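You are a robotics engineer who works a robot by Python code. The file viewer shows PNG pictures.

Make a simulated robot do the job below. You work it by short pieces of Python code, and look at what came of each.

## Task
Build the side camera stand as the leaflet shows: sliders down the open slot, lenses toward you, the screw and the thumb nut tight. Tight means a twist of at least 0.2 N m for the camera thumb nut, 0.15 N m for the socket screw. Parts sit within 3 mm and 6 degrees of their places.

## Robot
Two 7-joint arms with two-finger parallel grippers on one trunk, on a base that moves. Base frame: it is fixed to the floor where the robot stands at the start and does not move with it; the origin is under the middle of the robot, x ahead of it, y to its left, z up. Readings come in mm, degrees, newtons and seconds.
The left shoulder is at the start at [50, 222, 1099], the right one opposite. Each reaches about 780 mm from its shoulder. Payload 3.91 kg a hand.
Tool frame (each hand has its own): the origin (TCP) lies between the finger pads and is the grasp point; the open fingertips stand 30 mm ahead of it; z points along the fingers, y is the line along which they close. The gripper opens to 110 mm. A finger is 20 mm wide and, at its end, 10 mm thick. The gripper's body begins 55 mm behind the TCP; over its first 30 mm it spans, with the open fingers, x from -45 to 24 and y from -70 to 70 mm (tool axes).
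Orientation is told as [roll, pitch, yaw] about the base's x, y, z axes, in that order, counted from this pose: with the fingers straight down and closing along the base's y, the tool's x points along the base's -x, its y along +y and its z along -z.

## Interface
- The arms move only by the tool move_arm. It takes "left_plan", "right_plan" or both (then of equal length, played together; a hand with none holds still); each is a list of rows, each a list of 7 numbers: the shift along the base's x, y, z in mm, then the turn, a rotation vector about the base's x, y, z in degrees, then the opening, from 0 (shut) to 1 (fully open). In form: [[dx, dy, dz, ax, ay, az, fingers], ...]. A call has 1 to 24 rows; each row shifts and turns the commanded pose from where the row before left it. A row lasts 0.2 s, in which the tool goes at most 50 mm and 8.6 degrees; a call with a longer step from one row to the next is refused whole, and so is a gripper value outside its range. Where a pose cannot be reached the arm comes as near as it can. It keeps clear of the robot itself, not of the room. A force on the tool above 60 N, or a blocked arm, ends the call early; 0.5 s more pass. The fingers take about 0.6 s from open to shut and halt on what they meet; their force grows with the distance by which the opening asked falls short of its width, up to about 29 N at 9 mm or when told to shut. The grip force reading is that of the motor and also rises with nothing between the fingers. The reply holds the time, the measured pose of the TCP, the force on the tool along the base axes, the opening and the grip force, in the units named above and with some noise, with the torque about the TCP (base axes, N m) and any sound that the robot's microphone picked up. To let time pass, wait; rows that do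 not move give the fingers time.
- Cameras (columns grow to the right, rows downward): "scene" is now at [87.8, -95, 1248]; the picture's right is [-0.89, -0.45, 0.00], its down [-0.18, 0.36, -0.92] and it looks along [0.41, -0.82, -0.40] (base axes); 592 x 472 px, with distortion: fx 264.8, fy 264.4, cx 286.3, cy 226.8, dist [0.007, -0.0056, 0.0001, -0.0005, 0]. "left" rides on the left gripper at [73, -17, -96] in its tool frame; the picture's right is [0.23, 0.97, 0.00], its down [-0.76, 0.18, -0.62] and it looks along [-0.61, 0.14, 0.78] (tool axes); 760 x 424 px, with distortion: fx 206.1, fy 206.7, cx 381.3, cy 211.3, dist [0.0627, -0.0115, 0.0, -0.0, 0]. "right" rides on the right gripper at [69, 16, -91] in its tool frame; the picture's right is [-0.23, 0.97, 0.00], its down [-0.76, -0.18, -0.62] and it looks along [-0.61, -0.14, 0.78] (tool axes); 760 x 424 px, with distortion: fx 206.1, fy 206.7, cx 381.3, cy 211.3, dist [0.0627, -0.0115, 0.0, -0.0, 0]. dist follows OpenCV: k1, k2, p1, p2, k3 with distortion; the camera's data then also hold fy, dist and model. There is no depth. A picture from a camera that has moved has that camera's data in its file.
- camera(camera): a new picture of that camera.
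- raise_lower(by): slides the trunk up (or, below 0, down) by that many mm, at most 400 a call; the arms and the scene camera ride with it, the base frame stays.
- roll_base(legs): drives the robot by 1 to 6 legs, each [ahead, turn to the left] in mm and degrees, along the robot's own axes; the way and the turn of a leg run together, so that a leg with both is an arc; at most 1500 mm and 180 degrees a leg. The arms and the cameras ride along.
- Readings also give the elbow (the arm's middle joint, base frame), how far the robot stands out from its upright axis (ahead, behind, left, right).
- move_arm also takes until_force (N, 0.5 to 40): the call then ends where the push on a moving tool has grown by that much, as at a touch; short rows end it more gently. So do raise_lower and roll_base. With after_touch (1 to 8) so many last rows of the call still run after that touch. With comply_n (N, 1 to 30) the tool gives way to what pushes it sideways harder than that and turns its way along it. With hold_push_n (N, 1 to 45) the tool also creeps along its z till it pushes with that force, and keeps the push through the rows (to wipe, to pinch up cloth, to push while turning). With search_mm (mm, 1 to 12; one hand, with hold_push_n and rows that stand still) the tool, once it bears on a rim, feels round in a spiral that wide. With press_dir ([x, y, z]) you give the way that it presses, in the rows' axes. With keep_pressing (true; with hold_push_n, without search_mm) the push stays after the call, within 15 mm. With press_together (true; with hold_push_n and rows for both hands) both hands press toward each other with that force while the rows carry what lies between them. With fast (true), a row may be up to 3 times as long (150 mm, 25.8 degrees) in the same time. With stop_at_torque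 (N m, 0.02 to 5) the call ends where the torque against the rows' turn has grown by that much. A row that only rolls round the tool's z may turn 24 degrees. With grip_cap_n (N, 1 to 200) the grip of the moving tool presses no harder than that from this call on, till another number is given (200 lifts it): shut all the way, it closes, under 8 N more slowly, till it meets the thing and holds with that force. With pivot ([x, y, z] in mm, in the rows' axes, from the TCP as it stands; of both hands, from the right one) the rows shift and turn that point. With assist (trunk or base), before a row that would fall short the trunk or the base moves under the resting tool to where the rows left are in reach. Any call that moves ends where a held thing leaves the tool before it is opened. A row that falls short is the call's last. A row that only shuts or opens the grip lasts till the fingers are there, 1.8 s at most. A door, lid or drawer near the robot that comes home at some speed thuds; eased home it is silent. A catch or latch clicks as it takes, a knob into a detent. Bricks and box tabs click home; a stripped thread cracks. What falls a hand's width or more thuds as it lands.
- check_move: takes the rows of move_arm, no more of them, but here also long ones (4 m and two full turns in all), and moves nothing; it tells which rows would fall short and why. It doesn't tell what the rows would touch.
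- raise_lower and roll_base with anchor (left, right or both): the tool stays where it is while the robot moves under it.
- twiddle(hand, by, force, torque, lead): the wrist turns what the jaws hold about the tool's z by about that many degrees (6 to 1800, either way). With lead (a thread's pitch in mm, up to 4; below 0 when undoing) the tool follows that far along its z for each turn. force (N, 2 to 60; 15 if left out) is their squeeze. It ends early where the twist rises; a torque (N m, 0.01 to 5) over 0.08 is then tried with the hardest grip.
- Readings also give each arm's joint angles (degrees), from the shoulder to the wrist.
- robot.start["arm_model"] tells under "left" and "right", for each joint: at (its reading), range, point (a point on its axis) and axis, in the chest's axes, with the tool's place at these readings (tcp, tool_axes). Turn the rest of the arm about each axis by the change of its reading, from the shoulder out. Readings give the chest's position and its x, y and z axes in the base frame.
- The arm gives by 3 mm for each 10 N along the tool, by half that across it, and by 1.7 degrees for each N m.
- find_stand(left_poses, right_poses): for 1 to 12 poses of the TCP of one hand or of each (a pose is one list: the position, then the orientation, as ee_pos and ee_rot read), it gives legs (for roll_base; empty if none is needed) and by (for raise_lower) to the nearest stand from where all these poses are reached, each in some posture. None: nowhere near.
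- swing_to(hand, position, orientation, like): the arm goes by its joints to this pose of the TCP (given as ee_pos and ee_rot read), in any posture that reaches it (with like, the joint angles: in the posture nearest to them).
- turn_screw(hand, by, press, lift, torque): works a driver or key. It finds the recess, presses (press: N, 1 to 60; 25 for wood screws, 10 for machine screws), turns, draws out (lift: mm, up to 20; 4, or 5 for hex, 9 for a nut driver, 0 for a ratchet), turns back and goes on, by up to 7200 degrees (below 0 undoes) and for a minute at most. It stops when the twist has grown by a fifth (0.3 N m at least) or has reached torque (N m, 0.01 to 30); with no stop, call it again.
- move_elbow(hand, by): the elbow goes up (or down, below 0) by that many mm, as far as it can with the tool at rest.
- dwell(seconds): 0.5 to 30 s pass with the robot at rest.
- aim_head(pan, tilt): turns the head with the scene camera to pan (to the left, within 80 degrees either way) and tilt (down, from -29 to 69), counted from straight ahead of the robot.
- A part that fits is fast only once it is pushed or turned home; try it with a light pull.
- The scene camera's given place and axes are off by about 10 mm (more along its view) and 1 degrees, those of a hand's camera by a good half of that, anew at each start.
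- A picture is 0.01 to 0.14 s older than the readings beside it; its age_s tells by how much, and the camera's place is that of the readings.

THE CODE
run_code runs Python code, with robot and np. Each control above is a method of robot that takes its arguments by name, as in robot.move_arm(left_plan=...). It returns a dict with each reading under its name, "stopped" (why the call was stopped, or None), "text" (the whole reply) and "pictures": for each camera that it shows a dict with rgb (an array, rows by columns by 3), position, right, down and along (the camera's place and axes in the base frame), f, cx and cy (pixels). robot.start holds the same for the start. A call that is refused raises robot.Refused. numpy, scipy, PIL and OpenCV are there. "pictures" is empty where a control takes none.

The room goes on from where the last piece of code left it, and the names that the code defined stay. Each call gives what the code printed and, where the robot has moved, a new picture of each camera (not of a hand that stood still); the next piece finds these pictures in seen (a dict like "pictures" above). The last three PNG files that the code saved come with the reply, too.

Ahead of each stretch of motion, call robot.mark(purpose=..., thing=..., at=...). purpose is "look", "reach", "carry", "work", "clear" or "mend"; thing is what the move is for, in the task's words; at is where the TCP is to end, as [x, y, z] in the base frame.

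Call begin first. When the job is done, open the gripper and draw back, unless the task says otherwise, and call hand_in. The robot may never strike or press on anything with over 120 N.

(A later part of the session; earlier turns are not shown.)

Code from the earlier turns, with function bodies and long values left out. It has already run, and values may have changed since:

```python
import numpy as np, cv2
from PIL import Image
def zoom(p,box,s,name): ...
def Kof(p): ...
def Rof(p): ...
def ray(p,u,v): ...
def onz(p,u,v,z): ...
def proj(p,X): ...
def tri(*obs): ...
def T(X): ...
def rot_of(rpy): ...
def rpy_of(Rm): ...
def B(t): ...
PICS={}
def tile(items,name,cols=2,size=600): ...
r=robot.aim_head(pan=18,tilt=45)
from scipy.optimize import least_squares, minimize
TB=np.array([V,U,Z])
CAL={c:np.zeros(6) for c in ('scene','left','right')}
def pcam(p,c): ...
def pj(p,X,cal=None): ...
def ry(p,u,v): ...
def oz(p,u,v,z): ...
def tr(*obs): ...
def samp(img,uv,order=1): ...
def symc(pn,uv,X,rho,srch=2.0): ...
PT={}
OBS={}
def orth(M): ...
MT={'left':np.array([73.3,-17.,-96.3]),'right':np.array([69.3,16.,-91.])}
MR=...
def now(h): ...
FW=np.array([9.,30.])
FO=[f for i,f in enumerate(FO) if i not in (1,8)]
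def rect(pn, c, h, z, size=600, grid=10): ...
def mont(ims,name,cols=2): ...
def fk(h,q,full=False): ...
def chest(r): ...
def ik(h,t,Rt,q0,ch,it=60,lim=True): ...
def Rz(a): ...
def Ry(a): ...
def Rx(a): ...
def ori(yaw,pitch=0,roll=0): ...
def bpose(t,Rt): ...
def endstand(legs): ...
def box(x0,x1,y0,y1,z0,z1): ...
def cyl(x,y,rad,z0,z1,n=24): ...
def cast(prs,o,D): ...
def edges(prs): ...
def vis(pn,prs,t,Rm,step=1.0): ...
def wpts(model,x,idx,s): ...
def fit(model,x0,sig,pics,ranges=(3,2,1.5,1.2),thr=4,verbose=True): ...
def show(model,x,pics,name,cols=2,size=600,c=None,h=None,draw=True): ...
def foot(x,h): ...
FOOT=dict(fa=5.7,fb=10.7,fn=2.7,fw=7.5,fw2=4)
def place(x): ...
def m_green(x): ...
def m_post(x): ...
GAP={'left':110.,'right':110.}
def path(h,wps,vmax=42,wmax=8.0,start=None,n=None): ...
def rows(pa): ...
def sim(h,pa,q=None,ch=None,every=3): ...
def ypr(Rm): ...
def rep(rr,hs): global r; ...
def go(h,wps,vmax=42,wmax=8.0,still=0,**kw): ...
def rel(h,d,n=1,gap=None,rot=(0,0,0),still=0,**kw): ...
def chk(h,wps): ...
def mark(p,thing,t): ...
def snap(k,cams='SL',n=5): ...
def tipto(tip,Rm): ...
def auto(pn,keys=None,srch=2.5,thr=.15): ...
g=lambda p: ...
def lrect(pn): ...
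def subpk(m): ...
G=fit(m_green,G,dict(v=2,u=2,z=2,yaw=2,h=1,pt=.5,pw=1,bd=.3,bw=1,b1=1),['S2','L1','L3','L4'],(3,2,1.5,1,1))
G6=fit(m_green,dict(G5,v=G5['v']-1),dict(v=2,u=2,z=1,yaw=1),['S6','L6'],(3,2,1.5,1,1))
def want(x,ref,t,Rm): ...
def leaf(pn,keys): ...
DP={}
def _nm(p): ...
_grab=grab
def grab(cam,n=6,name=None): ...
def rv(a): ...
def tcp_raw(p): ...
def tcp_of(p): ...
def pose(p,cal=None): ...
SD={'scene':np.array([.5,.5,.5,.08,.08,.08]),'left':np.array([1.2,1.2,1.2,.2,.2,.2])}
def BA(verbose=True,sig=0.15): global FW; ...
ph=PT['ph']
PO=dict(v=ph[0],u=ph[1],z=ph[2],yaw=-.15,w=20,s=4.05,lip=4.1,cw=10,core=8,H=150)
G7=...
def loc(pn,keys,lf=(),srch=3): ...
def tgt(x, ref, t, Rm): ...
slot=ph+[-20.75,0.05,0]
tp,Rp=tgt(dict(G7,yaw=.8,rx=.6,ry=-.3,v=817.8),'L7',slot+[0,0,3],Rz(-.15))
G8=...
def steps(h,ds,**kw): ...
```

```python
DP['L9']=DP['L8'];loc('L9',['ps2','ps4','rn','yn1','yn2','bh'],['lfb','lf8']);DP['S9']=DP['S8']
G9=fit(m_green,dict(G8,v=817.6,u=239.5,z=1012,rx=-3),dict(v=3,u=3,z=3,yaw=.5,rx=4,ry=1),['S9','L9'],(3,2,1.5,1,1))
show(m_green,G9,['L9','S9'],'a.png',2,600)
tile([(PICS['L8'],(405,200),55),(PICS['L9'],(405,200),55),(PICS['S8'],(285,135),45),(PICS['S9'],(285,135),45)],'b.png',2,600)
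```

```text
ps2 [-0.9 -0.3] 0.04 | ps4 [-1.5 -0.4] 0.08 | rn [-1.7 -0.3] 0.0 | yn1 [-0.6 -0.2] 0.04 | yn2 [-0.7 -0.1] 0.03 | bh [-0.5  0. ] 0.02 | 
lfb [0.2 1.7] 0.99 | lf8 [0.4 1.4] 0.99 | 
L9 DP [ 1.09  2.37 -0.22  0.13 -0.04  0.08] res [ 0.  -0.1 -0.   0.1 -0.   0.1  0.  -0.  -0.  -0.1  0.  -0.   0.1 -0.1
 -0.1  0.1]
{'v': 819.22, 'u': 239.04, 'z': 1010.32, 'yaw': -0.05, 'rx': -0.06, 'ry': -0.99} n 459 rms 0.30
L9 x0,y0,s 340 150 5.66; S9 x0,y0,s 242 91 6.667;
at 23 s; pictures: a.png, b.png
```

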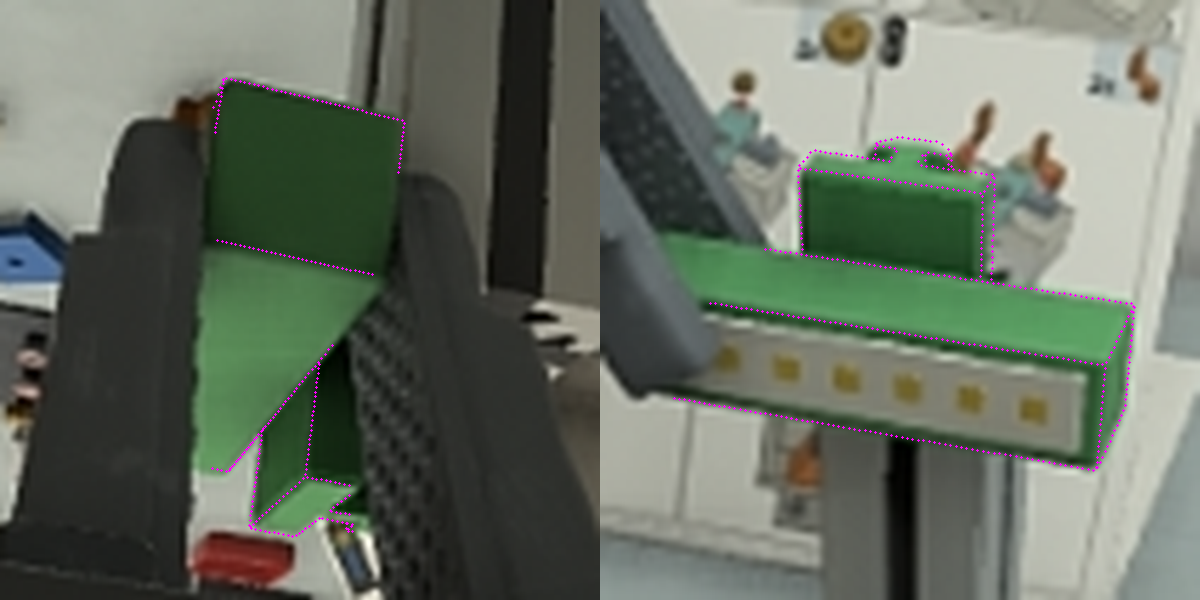

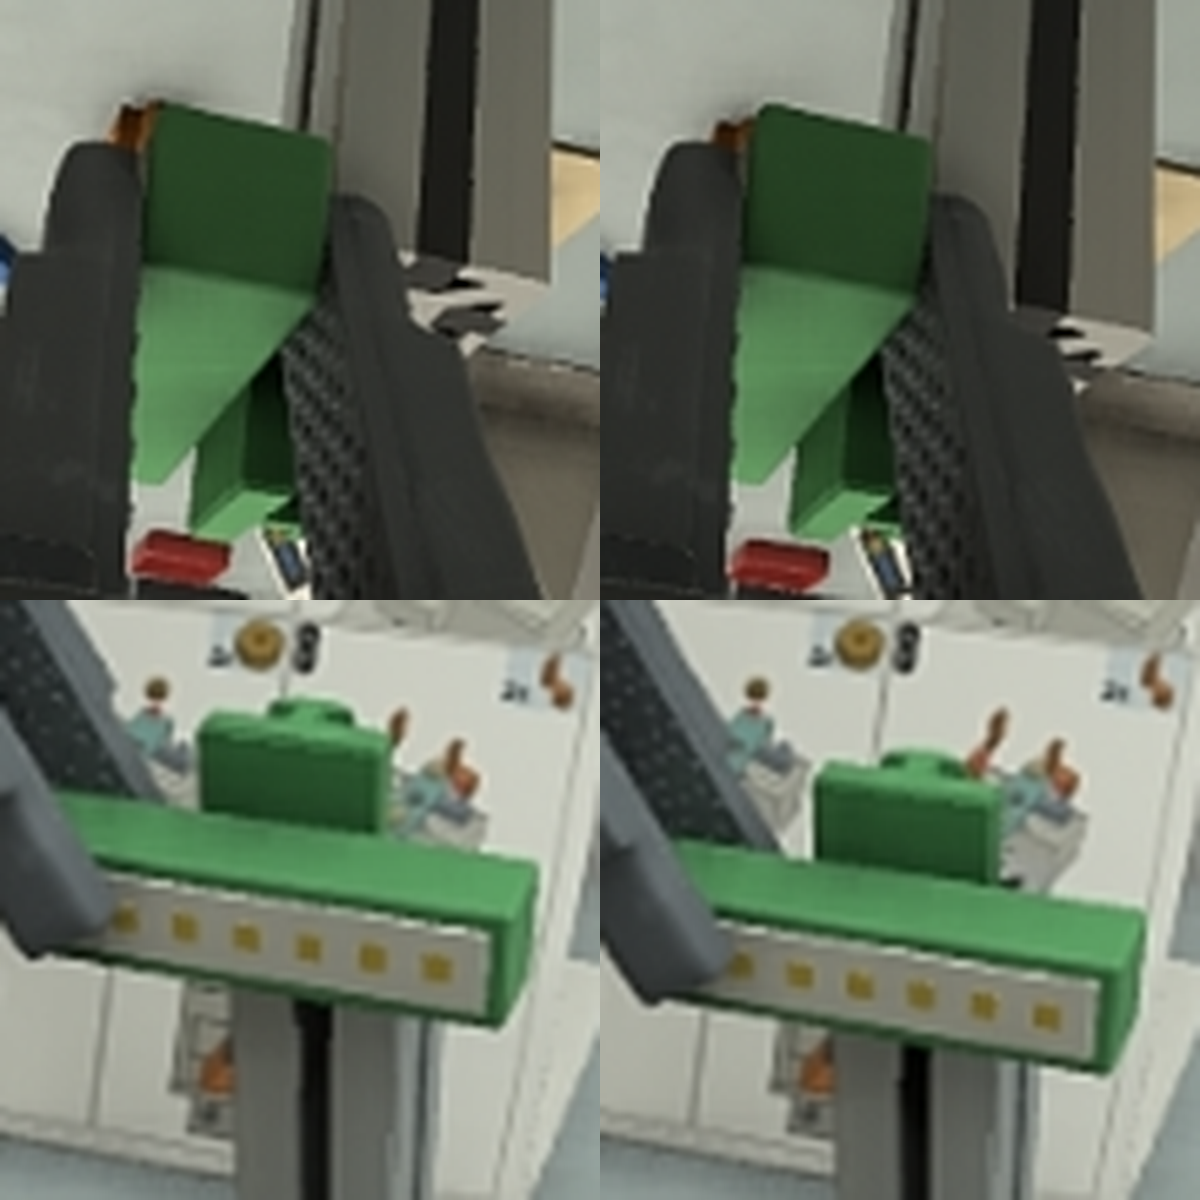

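```python
G4=fit(m_green,dict(G,v=891.3),dict(v=2,u=2,z=2,yaw=1),['S2','L1','L3','L4'],(2,1.5,1,1))
def gam(p,g=.55): return (255*(p['rgb']/255.)**g).astype(np.uint8)
tile([(gam(PICS['L4']),(412,155),16),(gam(PICS['L3']),(415,173),10),(gam(PICS['L1']),(523,191),12),(gam(PICS['S2']),(432,263),14),(gam(PICS['S2']),(472,165),10),(gam(PICS['L5']),(410,200),40)],'a.png',3,480)
show(m_green,G4,['L4','L3','L1'],'b.png',3,480,c=[885,485,828],h=14)
```

```text
{'v': 891.76, 'u': 484.43, 'z': 820.37, 'yaw': 179.68} n 1258 rms 0.29
L4 x0,y0,s 400 144 20.0; L3 x0,y0,s 410 167 40.0; L1 x0,y0,s 519 184 48.0;
at 23 s; pictures: a.png, b.png
```

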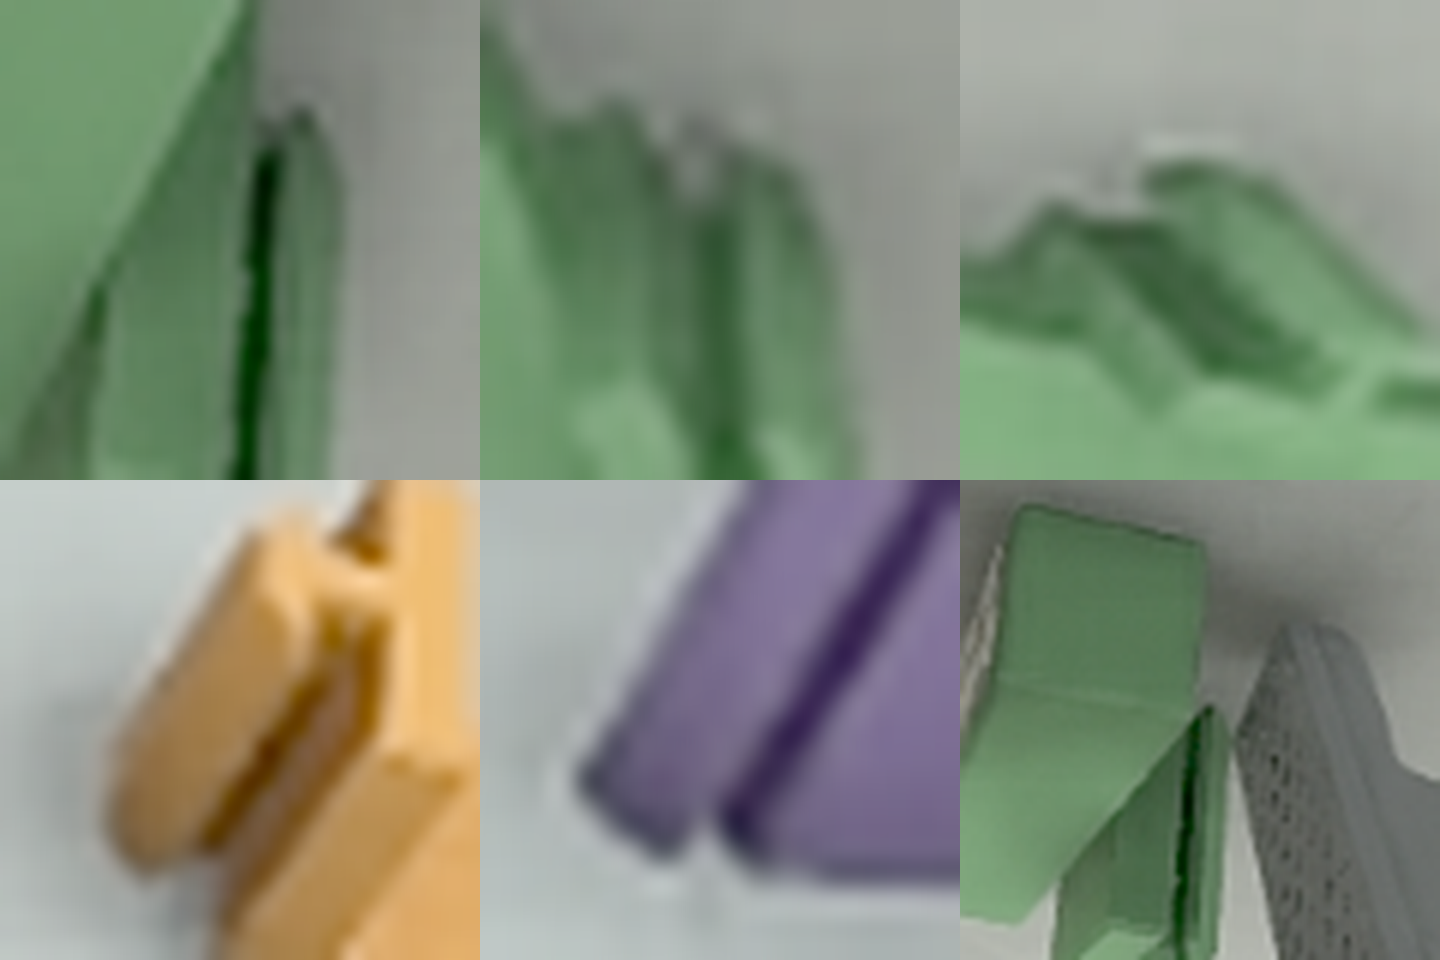

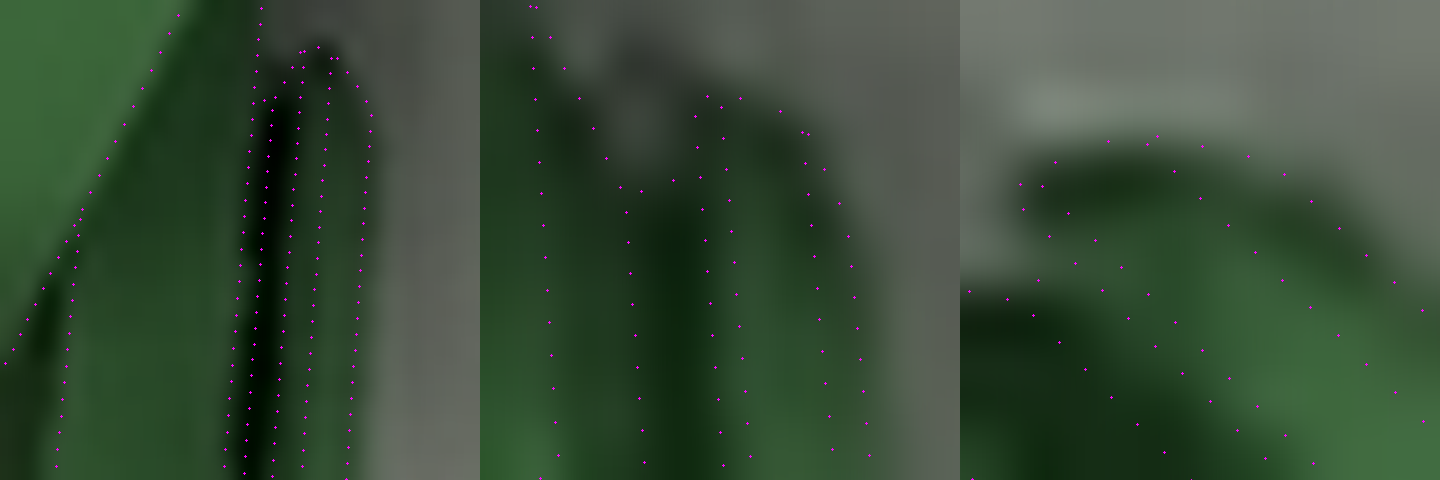

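```python
steps('left',[[-.3,1.3,-1]]+[[0,0,-2]]*3+[[0,0,-4]]*8+[[0,0,0]]*2,until_force=6)
snap(10);DP['L10']=DP['L9'];loc('L10',['ps2','ps4','rn','yn1','yn2','bh'],['lfb']);DP['S10']=DP['S8']
G10=fit(m_green,dict(G9,u=240,v=818.3,z=G9['z']+tcp_of('L10')[0][2]-tcp_of('L9')[0][2]),dict(v=3,u=3,z=3,yaw=.5,rx=4,ry=1),['S10','L10'],(3,2,1.5,1,1))
show(m_green,G10,['L10','S10'],'a.png',2,600)
```

```text
{'left_mean force': [-0.55, -0.53, -0.76], 'right_mean force': [0.13, -0.08, -0.19], "left joints allow a turn about the tool's z of": [120.0, -240.0]}
left t=27.0 [ 798.48  287.83 1005.55] [-89.95 -30.6   -0.27] F [-0.88 -2.36 -0.8 ] M [ 0.06  0.03 -0.11] gap 22.5 28.8 q [ 110.   58. -103.  102.  125.  -72.  -51.] el [ 574.  568. 1154.] chest z 1098.6
ps2 [0.8 0.3] 0.07 | ps4 [1.3 0.3] 0.05 | rn [1.6 0.3] 0.0 | yn1 [0.6 0.1] 0.07 | yn2 [0.5 0.2] 0.03 | bh [ 0.4 -0.1] 0.01 | 
lfb [-1.2 -1. ] 0.99 | 
L10 DP [ 0.23  2.19 -0.87  0.05  0.    0.03] res [-0.   0.   0.   0.  -0.1  0.   0.  -0.1  0.1  0.1  0.  -0.  -0.   0. ]
{'v': 820.15, 'u': 240.63, 'z': 970.93, 'yaw': 0.5, 'rx': 1.14, 'ry': -4.63} n 454 rms 0.32
L10 x0,y0,s 341 150 5.66; S10 x0,y0,s 246 122 7.317;
at 27 s; pictures: scene, left, a.png
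```

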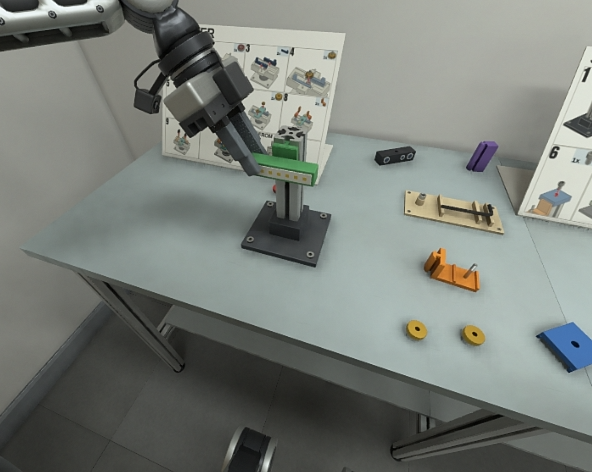

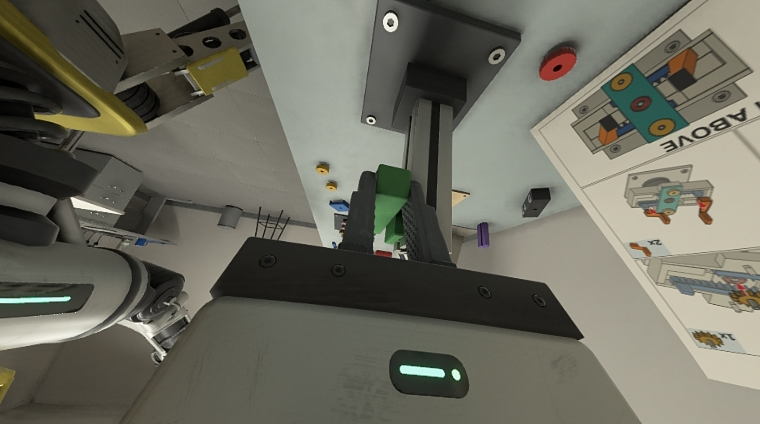

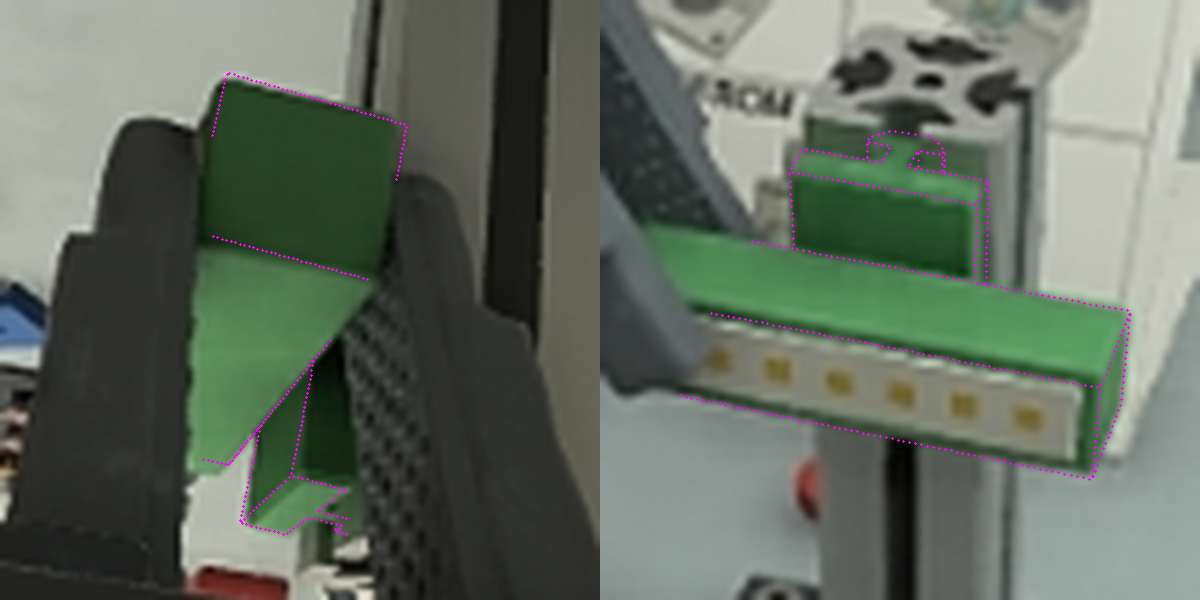

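```python
steps('left',[[-.4,0,-5]]+[[0,0,-10]]*9+[[0,0,-3]]*2+[[0,0,-1.5]]*10,until_force=5)
snap(11)
tile([(PICS['L11'],(405,200),70),(PICS['S11'],(285,215),45)],'a.png',2,650)
```

```text
STOPPED stopped in row 19 (left hand): the force on the tool changed by as much as was asked; the commanded pose now lies on the row's line, as far along as the tool got
{"left joints allow a turn about the tool's z of": [120.0, -240.0], 'stopped in row 19 (left hand)': "the force on the tool changed by as much as was asked; the commanded pose now lies on the row's line, as far along as the tool got"}
left t=33.1 [798.19 286.98 899.19] [-89.99 -30.83   0.09] F [-0.29 -1.87  0.9 ] M [-0.02 -0.04  0.  ] gap 22.5 28.6 q [  98.   58. -108.  104.  117.  -59.  -55.] el [ 580.  569. 1118.] chest z 1098.9
at 33 s; pictures: scene, left, a.png
```

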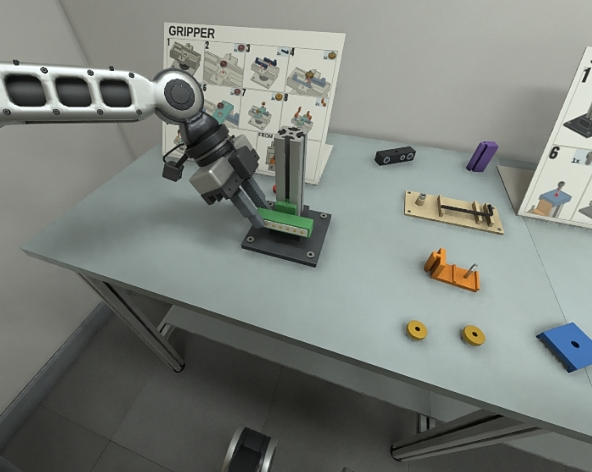

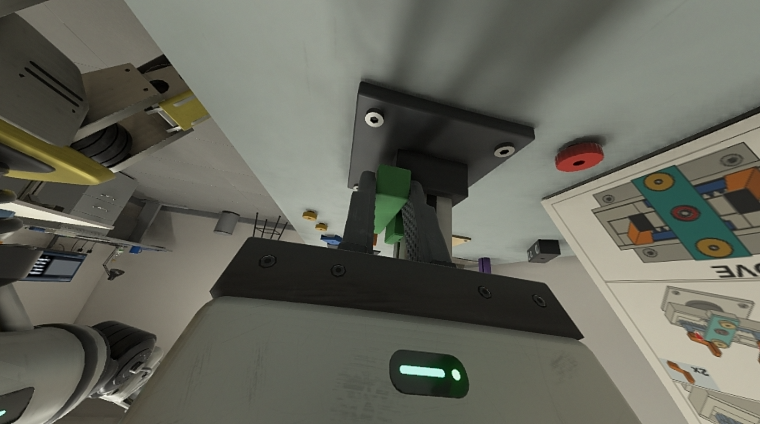

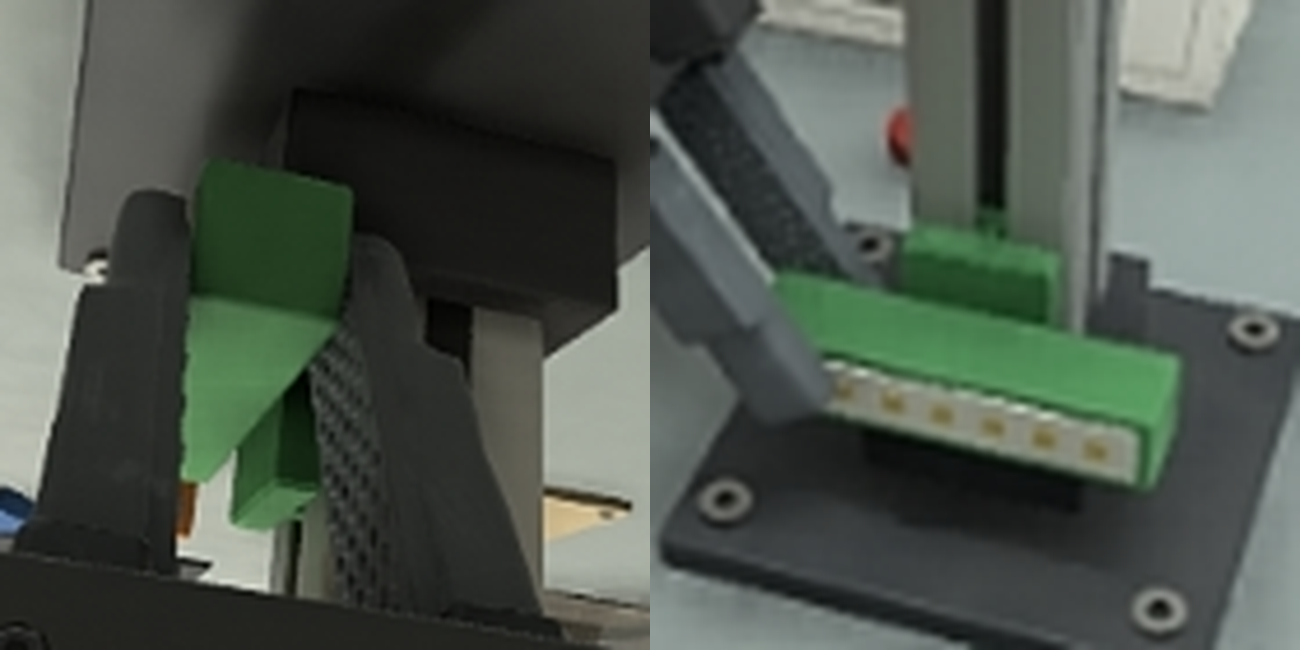

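```python
c0=chest(r)[0]*[1,1,0]
print('yellow tip',tr(('L7',151,102),('L11',113,176),('L10',147,127))[0]-c0)
print('wheel',tr(('L7',262,40),('L11',218,135),('L10',256,66))[0]-c0)
def side(pn,u):
    vv,zz=np.meshgrid(np.arange(0,900,2.),np.arange(1400,0,-2.));X=np.stack([vv,0*vv+u,zz],-1);o,Rm=pose(pn);c=(X-o)@Rm
    uv=pj(pn,X.reshape(-1,3)).reshape(*vv.shape,2).astype(np.float32);uv[(c[...,2]<1)|(np.hypot(c[...,0],c[...,1])>2.1*c[...,2])]=-99
    im=cv2.remap(gam(PICS[pn],.7),uv[...,0],uv[...,1],cv2.INTER_CUBIC)
    for v in (362,462,562):cv2.line(im,(v//2,0),(v//2,700),(255,0,0),1)
    cv2.line(im,(0,290),(450,290),(0,255,0),1);return im
mont([side(n,102) for n in ('L7','L10','L11')],'a.png',3)
for v in (1230,1290,1350,1420):
    s=robot.find_stand(right_poses=[bpose([v,0,900],ori(0))]);print(v,s['legs'],s['by'],s['legs'] and endstand(s['legs']))
poses=[bpose([1168,-135,908],ori(-78,-7)),bpose([800,240,1115],ori(180,-7)),bpose([820,-22,865],ori(85)),bpose([741,-186,853],ori(-50)),bpose([1150,55,865],ori(25)),bpose([839,240,1055],ori(90))]
s=robot.find_stand(right_poses=poses,left_poses=[bpose([940,300,853],ori(0))]*5+[bpose([770,240,1045],ori(0))]);print(s['legs'],s['by'],s['legs'] and endstand(s['legs']))
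s=robot.find_stand(right_poses=poses);print(s['legs'],s['by'],s['legs'] and endstand(s['legs']))
```

```text
yellow tip [   9.48 -112.46  811.59]
wheel [259.09  80.6  806.6 ]
1230 None None None
1290 None None None
1350 None None None
1420 None None None
None None None
None None None
at 33 s; pictures: scene, a.png
```

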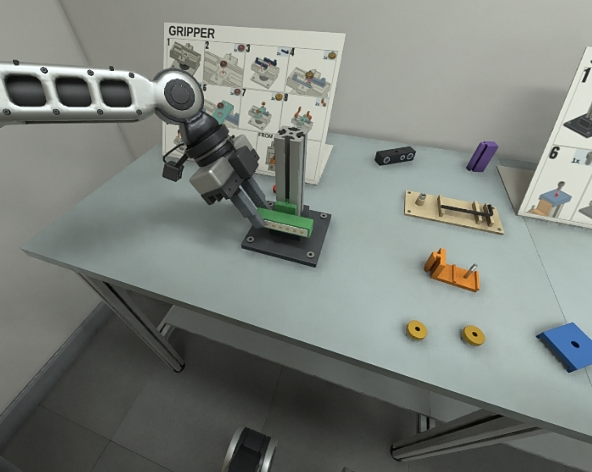

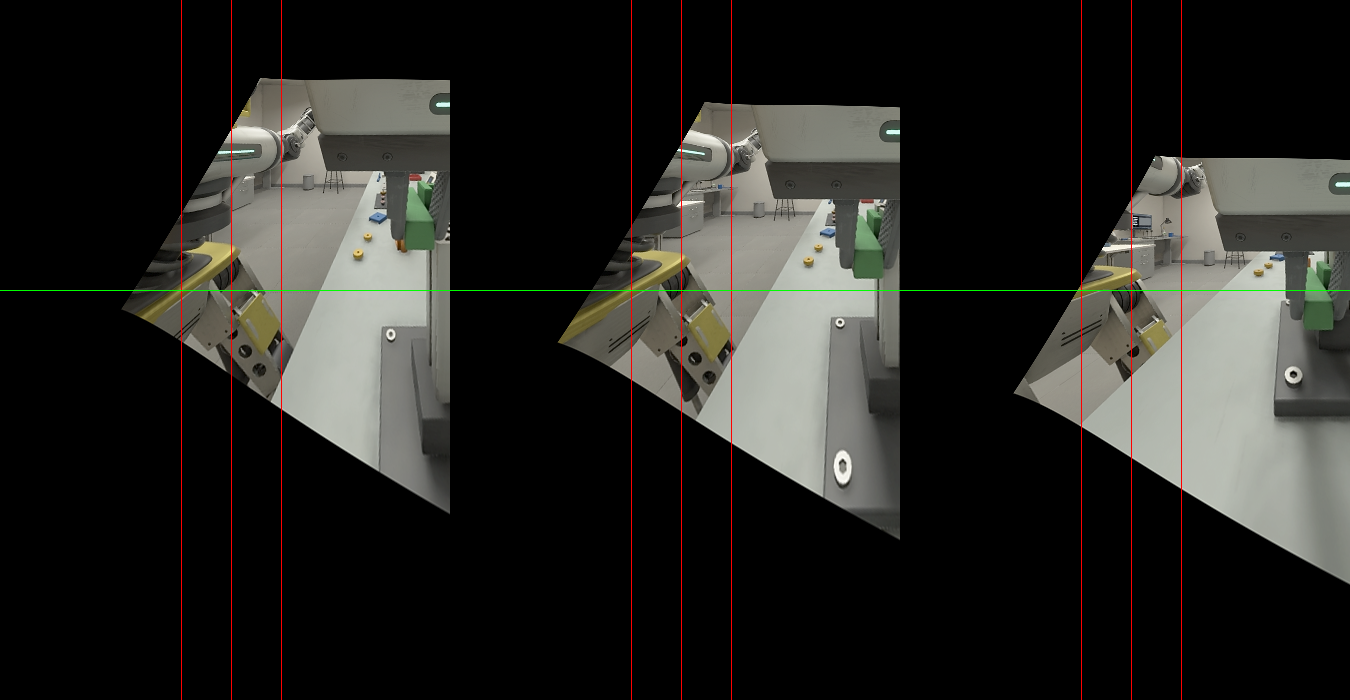

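```python
t0,Rl=now('left');tl=np.array([790,380,1040.])
mark('clear','green slider',tl)
rel('left',[0,0,0],gap=38)
go('left',[(t0-45*Rl[:,2],Rl,38),(tl,ori(-90,-15),50)])
s=robot.find_stand(right_poses=poses);print(s['legs'],s['by'],s['legs'] and endstand(s['legs']))
for v in (1170,1230,1290):
    s=robot.find_stand(right_poses=[bpose([v,0,900],ori(0))]);print(v,s['legs'],s['by'],s['legs'] and endstand(s['legs']))
snap(12,'SLR')
def m_purple(x): return (foot(x,x['h'])+[box(-x['d'],0,-x['w'],x['w'],0,x['h'])],)+place(x)
PU=dict(FOOT,v=1165,u=-122,z=821,yaw=102,h=72,d=24,w=12)
PU=fit(m_purple,PU,dict(v=5,u=5,z=1,yaw=6,h=3,d=2,w=1),['S1','S2','S0','R0','L7','L8'],(2,1.5,1,1))
show(m_purple,PU,['S1','S2','S0','R0','L7','L8'],'a.png',3,420)
```

```text
{'left_mean force': [0.01, -0.16, 0.14], 'right_mean force': [0.13, -0.16, 0.07], "left joints allow a turn about the tool's z of": [120.0, -240.0]}
left t=33.6 [797.16 289.49 898.41] [-89.92 -30.71  -0.13] F [ 1.08  0.57 -0.9 ] M [-0.01  0.02  0.03] gap 37.6 0.0 q [  98.   59. -108.  104.  117.  -59.  -55.] el [ 581.  568. 1118.] chest z 1098.9
{"left joints allow a turn about the tool's z of": [120.0, -230.0]}
left t=35.2 [ 792.26  379.44 1040.23] [-89.77 -15.22  -0.32] F [0.14 0.49 0.4 ] M [0.01 0.02 0.  ] gap 48.8 0.1 q [ 118.   62. -103.   98.  117.  -91.  -53.] el [ 550.  580. 1170.] chest z 1098.9
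None None None
1170 [[75.0, 0.0], [0.0, 60.0]] 0.0 (array([436.2 , 105.29]), 60.2)
1230 None None None
1290 None None None
{'v': 1165.43, 'u': -121.05, 'z': 822.66, 'yaw': 116.15, 'h': 68.29, 'd': 26.4, 'w': 10.55} n 1021 rms 0.31
S1 x0,y0,s 278 167 11.053; S2 x0,y0,s 459 133 9.13; S0 x0,y0,s 310 192 15.0; R0 x0,y0,s 86 196 6.562; L7 x0,y0,s 459 199 11.667; L8 x0,y0,s 462 201 11.667;
at 35 s; pictures: scene, left, a.png
```

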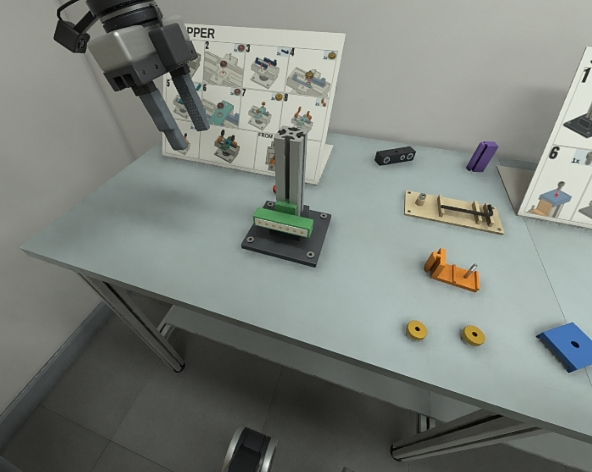

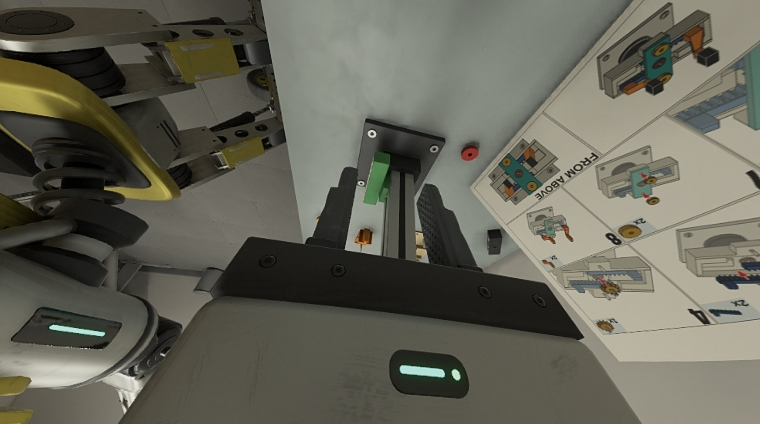

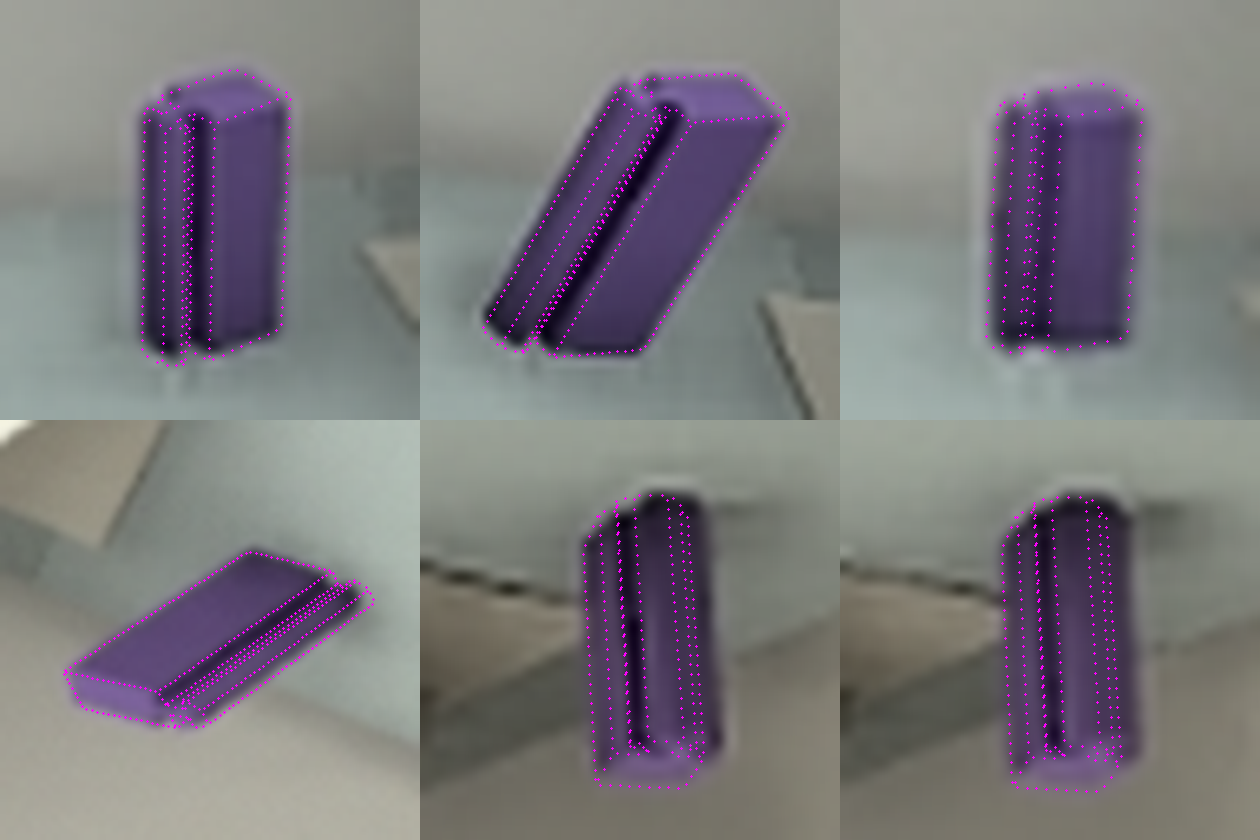

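```python
for a,b in (((222,147),(193,39)),((256,138),(238,27)),((264,156),(250,57)),((229,167),(204,75)),((180,192),(151,102))):
    X,e=tr(('L12',)+a,('L7',)+b);print(X-c0,e)
Image.fromarray(gam(PICS['L12'],.6)).crop((0,0,320,260)).resize((1280,1040),Image.LANCZOS).save('a.png')
Image.fromarray(gam(PICS['S12'],.5)).crop((0,240,592,472)).resize((1480,580),Image.LANCZOS).save('b.png')
Image.fromarray(gam(PICS['S0'],.5)).crop((0,290,420,472)).resize((1470,637),Image.LANCZOS).save('c.png')
print('shelf',tr(('S0',105,396),('S12',160,321)))
print(r['stands out'])
```

```text
[ 48.96 -66.93 676.66] [2.2, 2.2]
[129.78 -35.18 647.41] [4.7, 4.7]
[147.75 -71.68 670.61] [2.7, 2.7]
[  39.19 -138.44  683.36] [3.6, 3.6]
[ -13.93 -134.45  795.93] [0.3, 0.3]
shelf (array([745.05, 672.21, 310.09]), [4.3, 4.3])
[489.0, 293.0, 541.0, 552.0]
at 35 s; pictures: a.png, b.png, c.png
```

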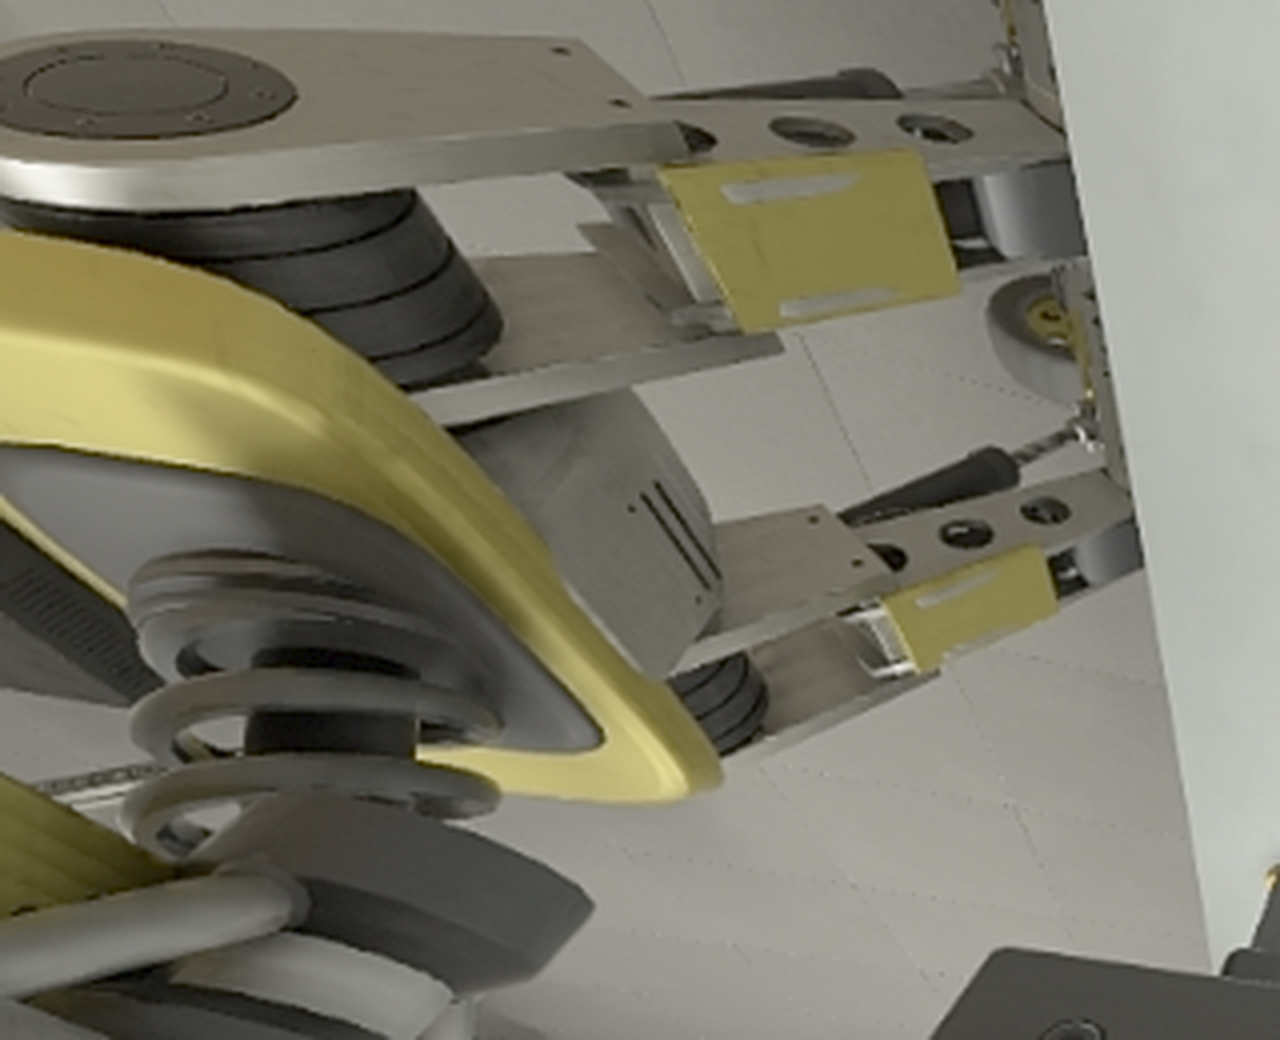

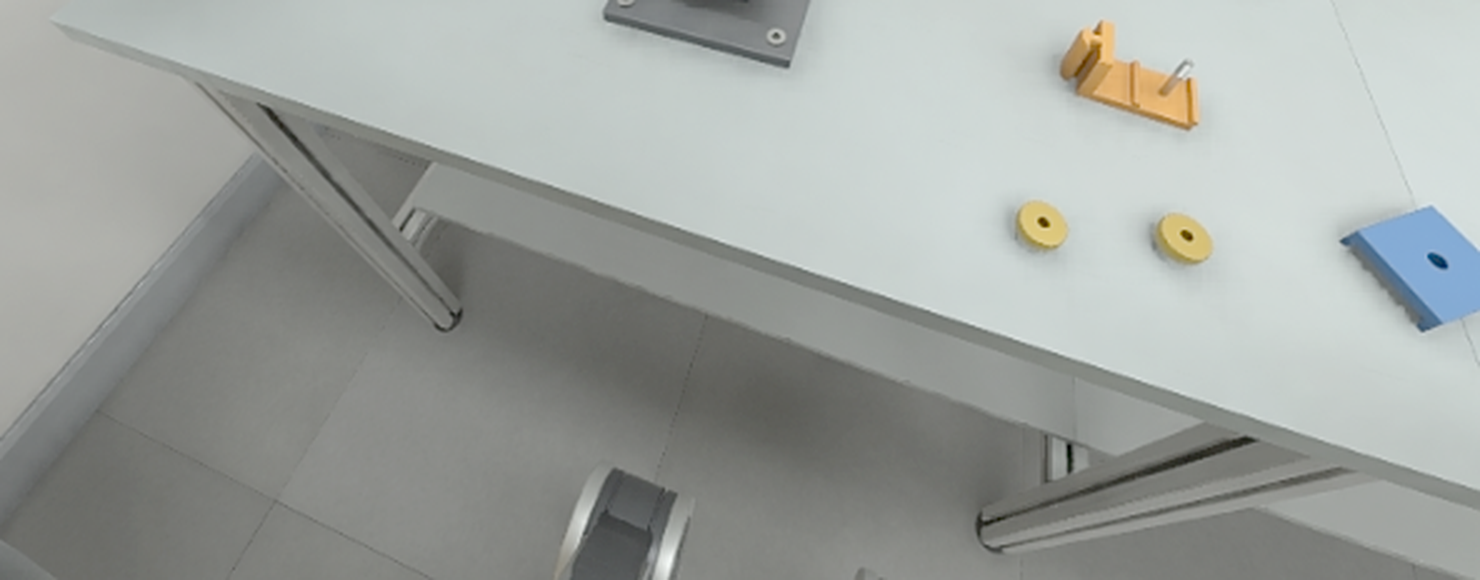

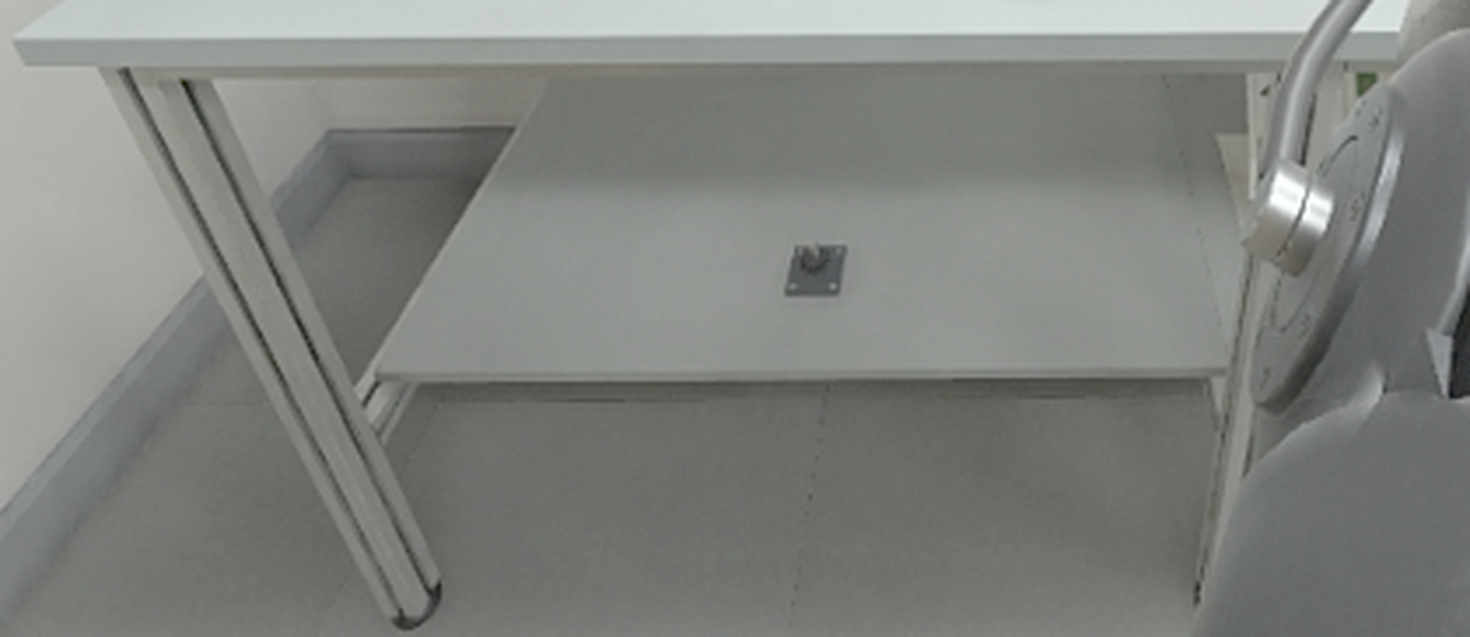

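```python
loc('S12',['ps1','ps2','yn1','yn2','bh','th1','ph'],['lfa','lf4']);loc('R12',['yn1','yn2','bh','pk1','pk2','qs1','rn'],['lfb','lf4'],4)
PU=dict(FOOT,v=1167,u=-121,z=821.5,yaw=102,h=70,d=24,w=12)
PU=fit(m_purple,PU,dict(v=5,u=5,z=1,yaw=6,h=3,d=1),['S1','S2','S0','R0','L7','L8'],(1.5,1,1))
def m_orange(x): return (foot(x,x['h'])+[box(-8,0,-x['pw'],x['pw'],0,x['h']),box(-x['L'],-8,-x['sw'],x['sw'],0,x['st']),box(-x['r1']-3,-x['r1'],-x['sw'],x['sw'],x['st'],x['st']+x['rh']),box(-x['L'],-x['L']+3,-x['sw'],x['sw'],x['st'],x['st']+x['rh']),cyl(-x['sx'],0,2.5,x['st'],x['sh'],16)],)+place(x)
OR=dict(FOOT,v=820,u=-16.5,z=821.5,yaw=86,h=38,pw=18,sw=18,L=72,st=6,r1=36,rh=3,sx=55,sh=40)
OR=fit(m_orange,OR,dict(v=4,u=4,z=1,yaw=4,h=3,pw=1,sw=1,L=4,st=1,r1=4,sx=4,sh=4),['S1','S2','L1','R1','R0'],(2.5,2,1.5,1,1))
def m_blue(x): return ([box(-x['a'],x['b'],-x['w'],x['w'],-x['t'],0),box(-x['a'],x['b'],-x['w'],-x['w']+x['k'],-x['H'],-x['t']),box(-x['a'],x['b'],x['w']-x['k'],x['w'],-x['H'],-x['t'])],)+place(x)
bh=PT['bh'];cs=[oz('S1',275+a/9-.5,265+b/9-.5,bh[2])-bh for a,b in ((940,385),(1190,545),(1298,355),(1057,223))];print(np.array(cs))
yb=np.degrees(np.arctan2(*(cs[2]+cs[3]-cs[0]-cs[1])[1::-1]));print(yb,np.array(cs)@Rz(yb))
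BL=dict(v=bh[0],u=bh[1],z=bh[2],yaw=yb,a=28,b=28,w=24,t=5,k=3,H=12)
BL=fit(m_blue,BL,dict(yaw=4,a=4,b=4,w=3,t=2,H=2,k=.5),['S1','S2','L1','R1','R0','S0'],(2.5,2,1.5,1,1))
def m_cam(x): return ([box(-x['d'],x['d'],-x['w'],x['w'],0,x['h'])],)+place(x)
chole=tr(('S1',205+240/9-.5,165+323/9-.5),('L1',368-243/10-.5,261-(695-480)/10-.5));print(chole);chole=chole[0]
CA=dict(v=chole[0],u=chole[1],z=821.5,yaw=30,d=12.5,w=45,h=25)
CA=fit(m_cam,CA,dict(v=5,u=5,z=1,yaw=8,d=2,w=3,h=2),['S1','S2','L1','R0','L7','L3'],(4,3,2,1.5,1))
def multi(L_,name,cols,size):
    ims=[]
    for m,x,pn in L_: show(m,x,[pn],'/tmp/t.png',1,size);ims.append(np.array(Image.open('/tmp/t.png')))
    mont(ims,name,cols)
multi([(m_purple,PU,n) for n in ('S1','S2','L7','R0')]+[(m_cam,CA,n) for n in ('S1','S2','L7','L3')],'a.png',4,370)
multi([(m_orange,OR,n) for n in ('S1','S2','L1')]+[(m_blue,BL,n) for n in ('S1','L1','R0')],'b.png',3,490)
```

```text
ps1 [-0.2  0. ] 0.07 | ps2 [-0.1  0. ] 0.06 | yn1 [-0.2  0. ] 0.01 | yn2 [-0.2 -0. ] 0.01 | bh [-0.1  0.1] 0.0 | th1 [-0.   0.1] 0.01 | ph [ 1.  -1.5] 0.12 | 
lfa [-0.2  0.2] 1.0 | lf4 [-0.1  0.2] 0.99 | 
S12 DP [-0.29  0.05 -0.44 -0.05 -0.06  0.01] res [ 0.1 -0.1  0.  -0.1  0.1  0.   0.1  0.  -0.  -0.  -1.   1.3 -0.1 -0.
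  0.1 -0.1  0.  -0.1]
yn1 [-1.2 -0.1] 0.01 | yn2 [-1.3 -0.1] 0.01 | bh [-1.  0.] 0.0 | pk1 [-0.8  0.2] 0.05 | pk2 [-0.9  0.1] 0.05 | qs1 [-1. -0.] 0.01 | rn [-1.3 -0.6] 0.07 | 
lfb [1.8 2. ] 0.98 | lf4 [1.4 1.3] 0.99 | 
R12 DP [ 0.49  1.22 -0.18  0.15  0.02 -0.06] res [ 0.1  0.  -0.  -0.1  0.  -0.  -0.   0.1  0.1  0.1 -0.1 -0.1  0.   0.
 -0.  -0.1  0.   0. ]
{'v': 1171.7, 'u': -122.92, 'z': 821.07, 'yaw': 107.78, 'h': 68.05, 'd': 24.07} n 1061 rms 0.31
{'v': 820.93, 'u': -15.08, 'z': 819.85, 'yaw': 84.69, 'h': 38.59, 'pw': 17.7, 'sw': 17.99, 'L': 69.03, 'st': 6.36, 'r1': 31.83, 'sx': 54.86, 'sh': 37.97} n 1534 rms 0.28
[[  6.03  34.68   0.  ]
 [-36.02   9.84   0.  ]
 [ -5.45 -35.35   0.  ]
 [ 35.29  -9.23   0.  ]]
-56.11847277592159 [[-25.43  24.34   0.  ]
 [-28.25 -24.42   0.  ]
 [ 26.31 -24.23   0.  ]
 [ 27.34  24.15   0.  ]]
{'yaw': -56.87, 'a': 26.62, 'b': 26.57, 'w': 24.51, 't': 0.6, 'H': 13.99, 'k': 0.02} n 1546 rms 0.24
(array([1154.85,   59.96,  847.46]), [0.4, 0.4])
{'v': 1156.36, 'u': 60.4, 'z': 820.57, 'yaw': 33.44, 'd': 14.05, 'w': 47.64, 'h': 24.69} n 779 rms 0.21
S1 x0,y0,s 278 166 9.737; 
S2 x0,y0,s 458 132 8.043; 
L7 x0,y0,s 460 199 10.278; 
R0 x0,y0,s 87 197 5.968; 
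S1 x0,y0,s 207 181 7.708; 
S2 x0,y0,s 366 127 6.607; 
L7 x0,y0,s 505 156 8.043; 
L3 x0,y0,s 55 -34 3.426; 
S1 x0,y0,s 276 257 7.903; 
S2 x0,y0,s 413 231 6.447; 
L1 x0,y0,s 282 80 8.448; 
S1 x0,y0,s 368 280 8.448; 
L1 x0,y0,s 182 -8 6.447; 
R0 x0,y0,s 128 48 7.0;
at 35 s; pictures: a.png, t.png, b.png
```

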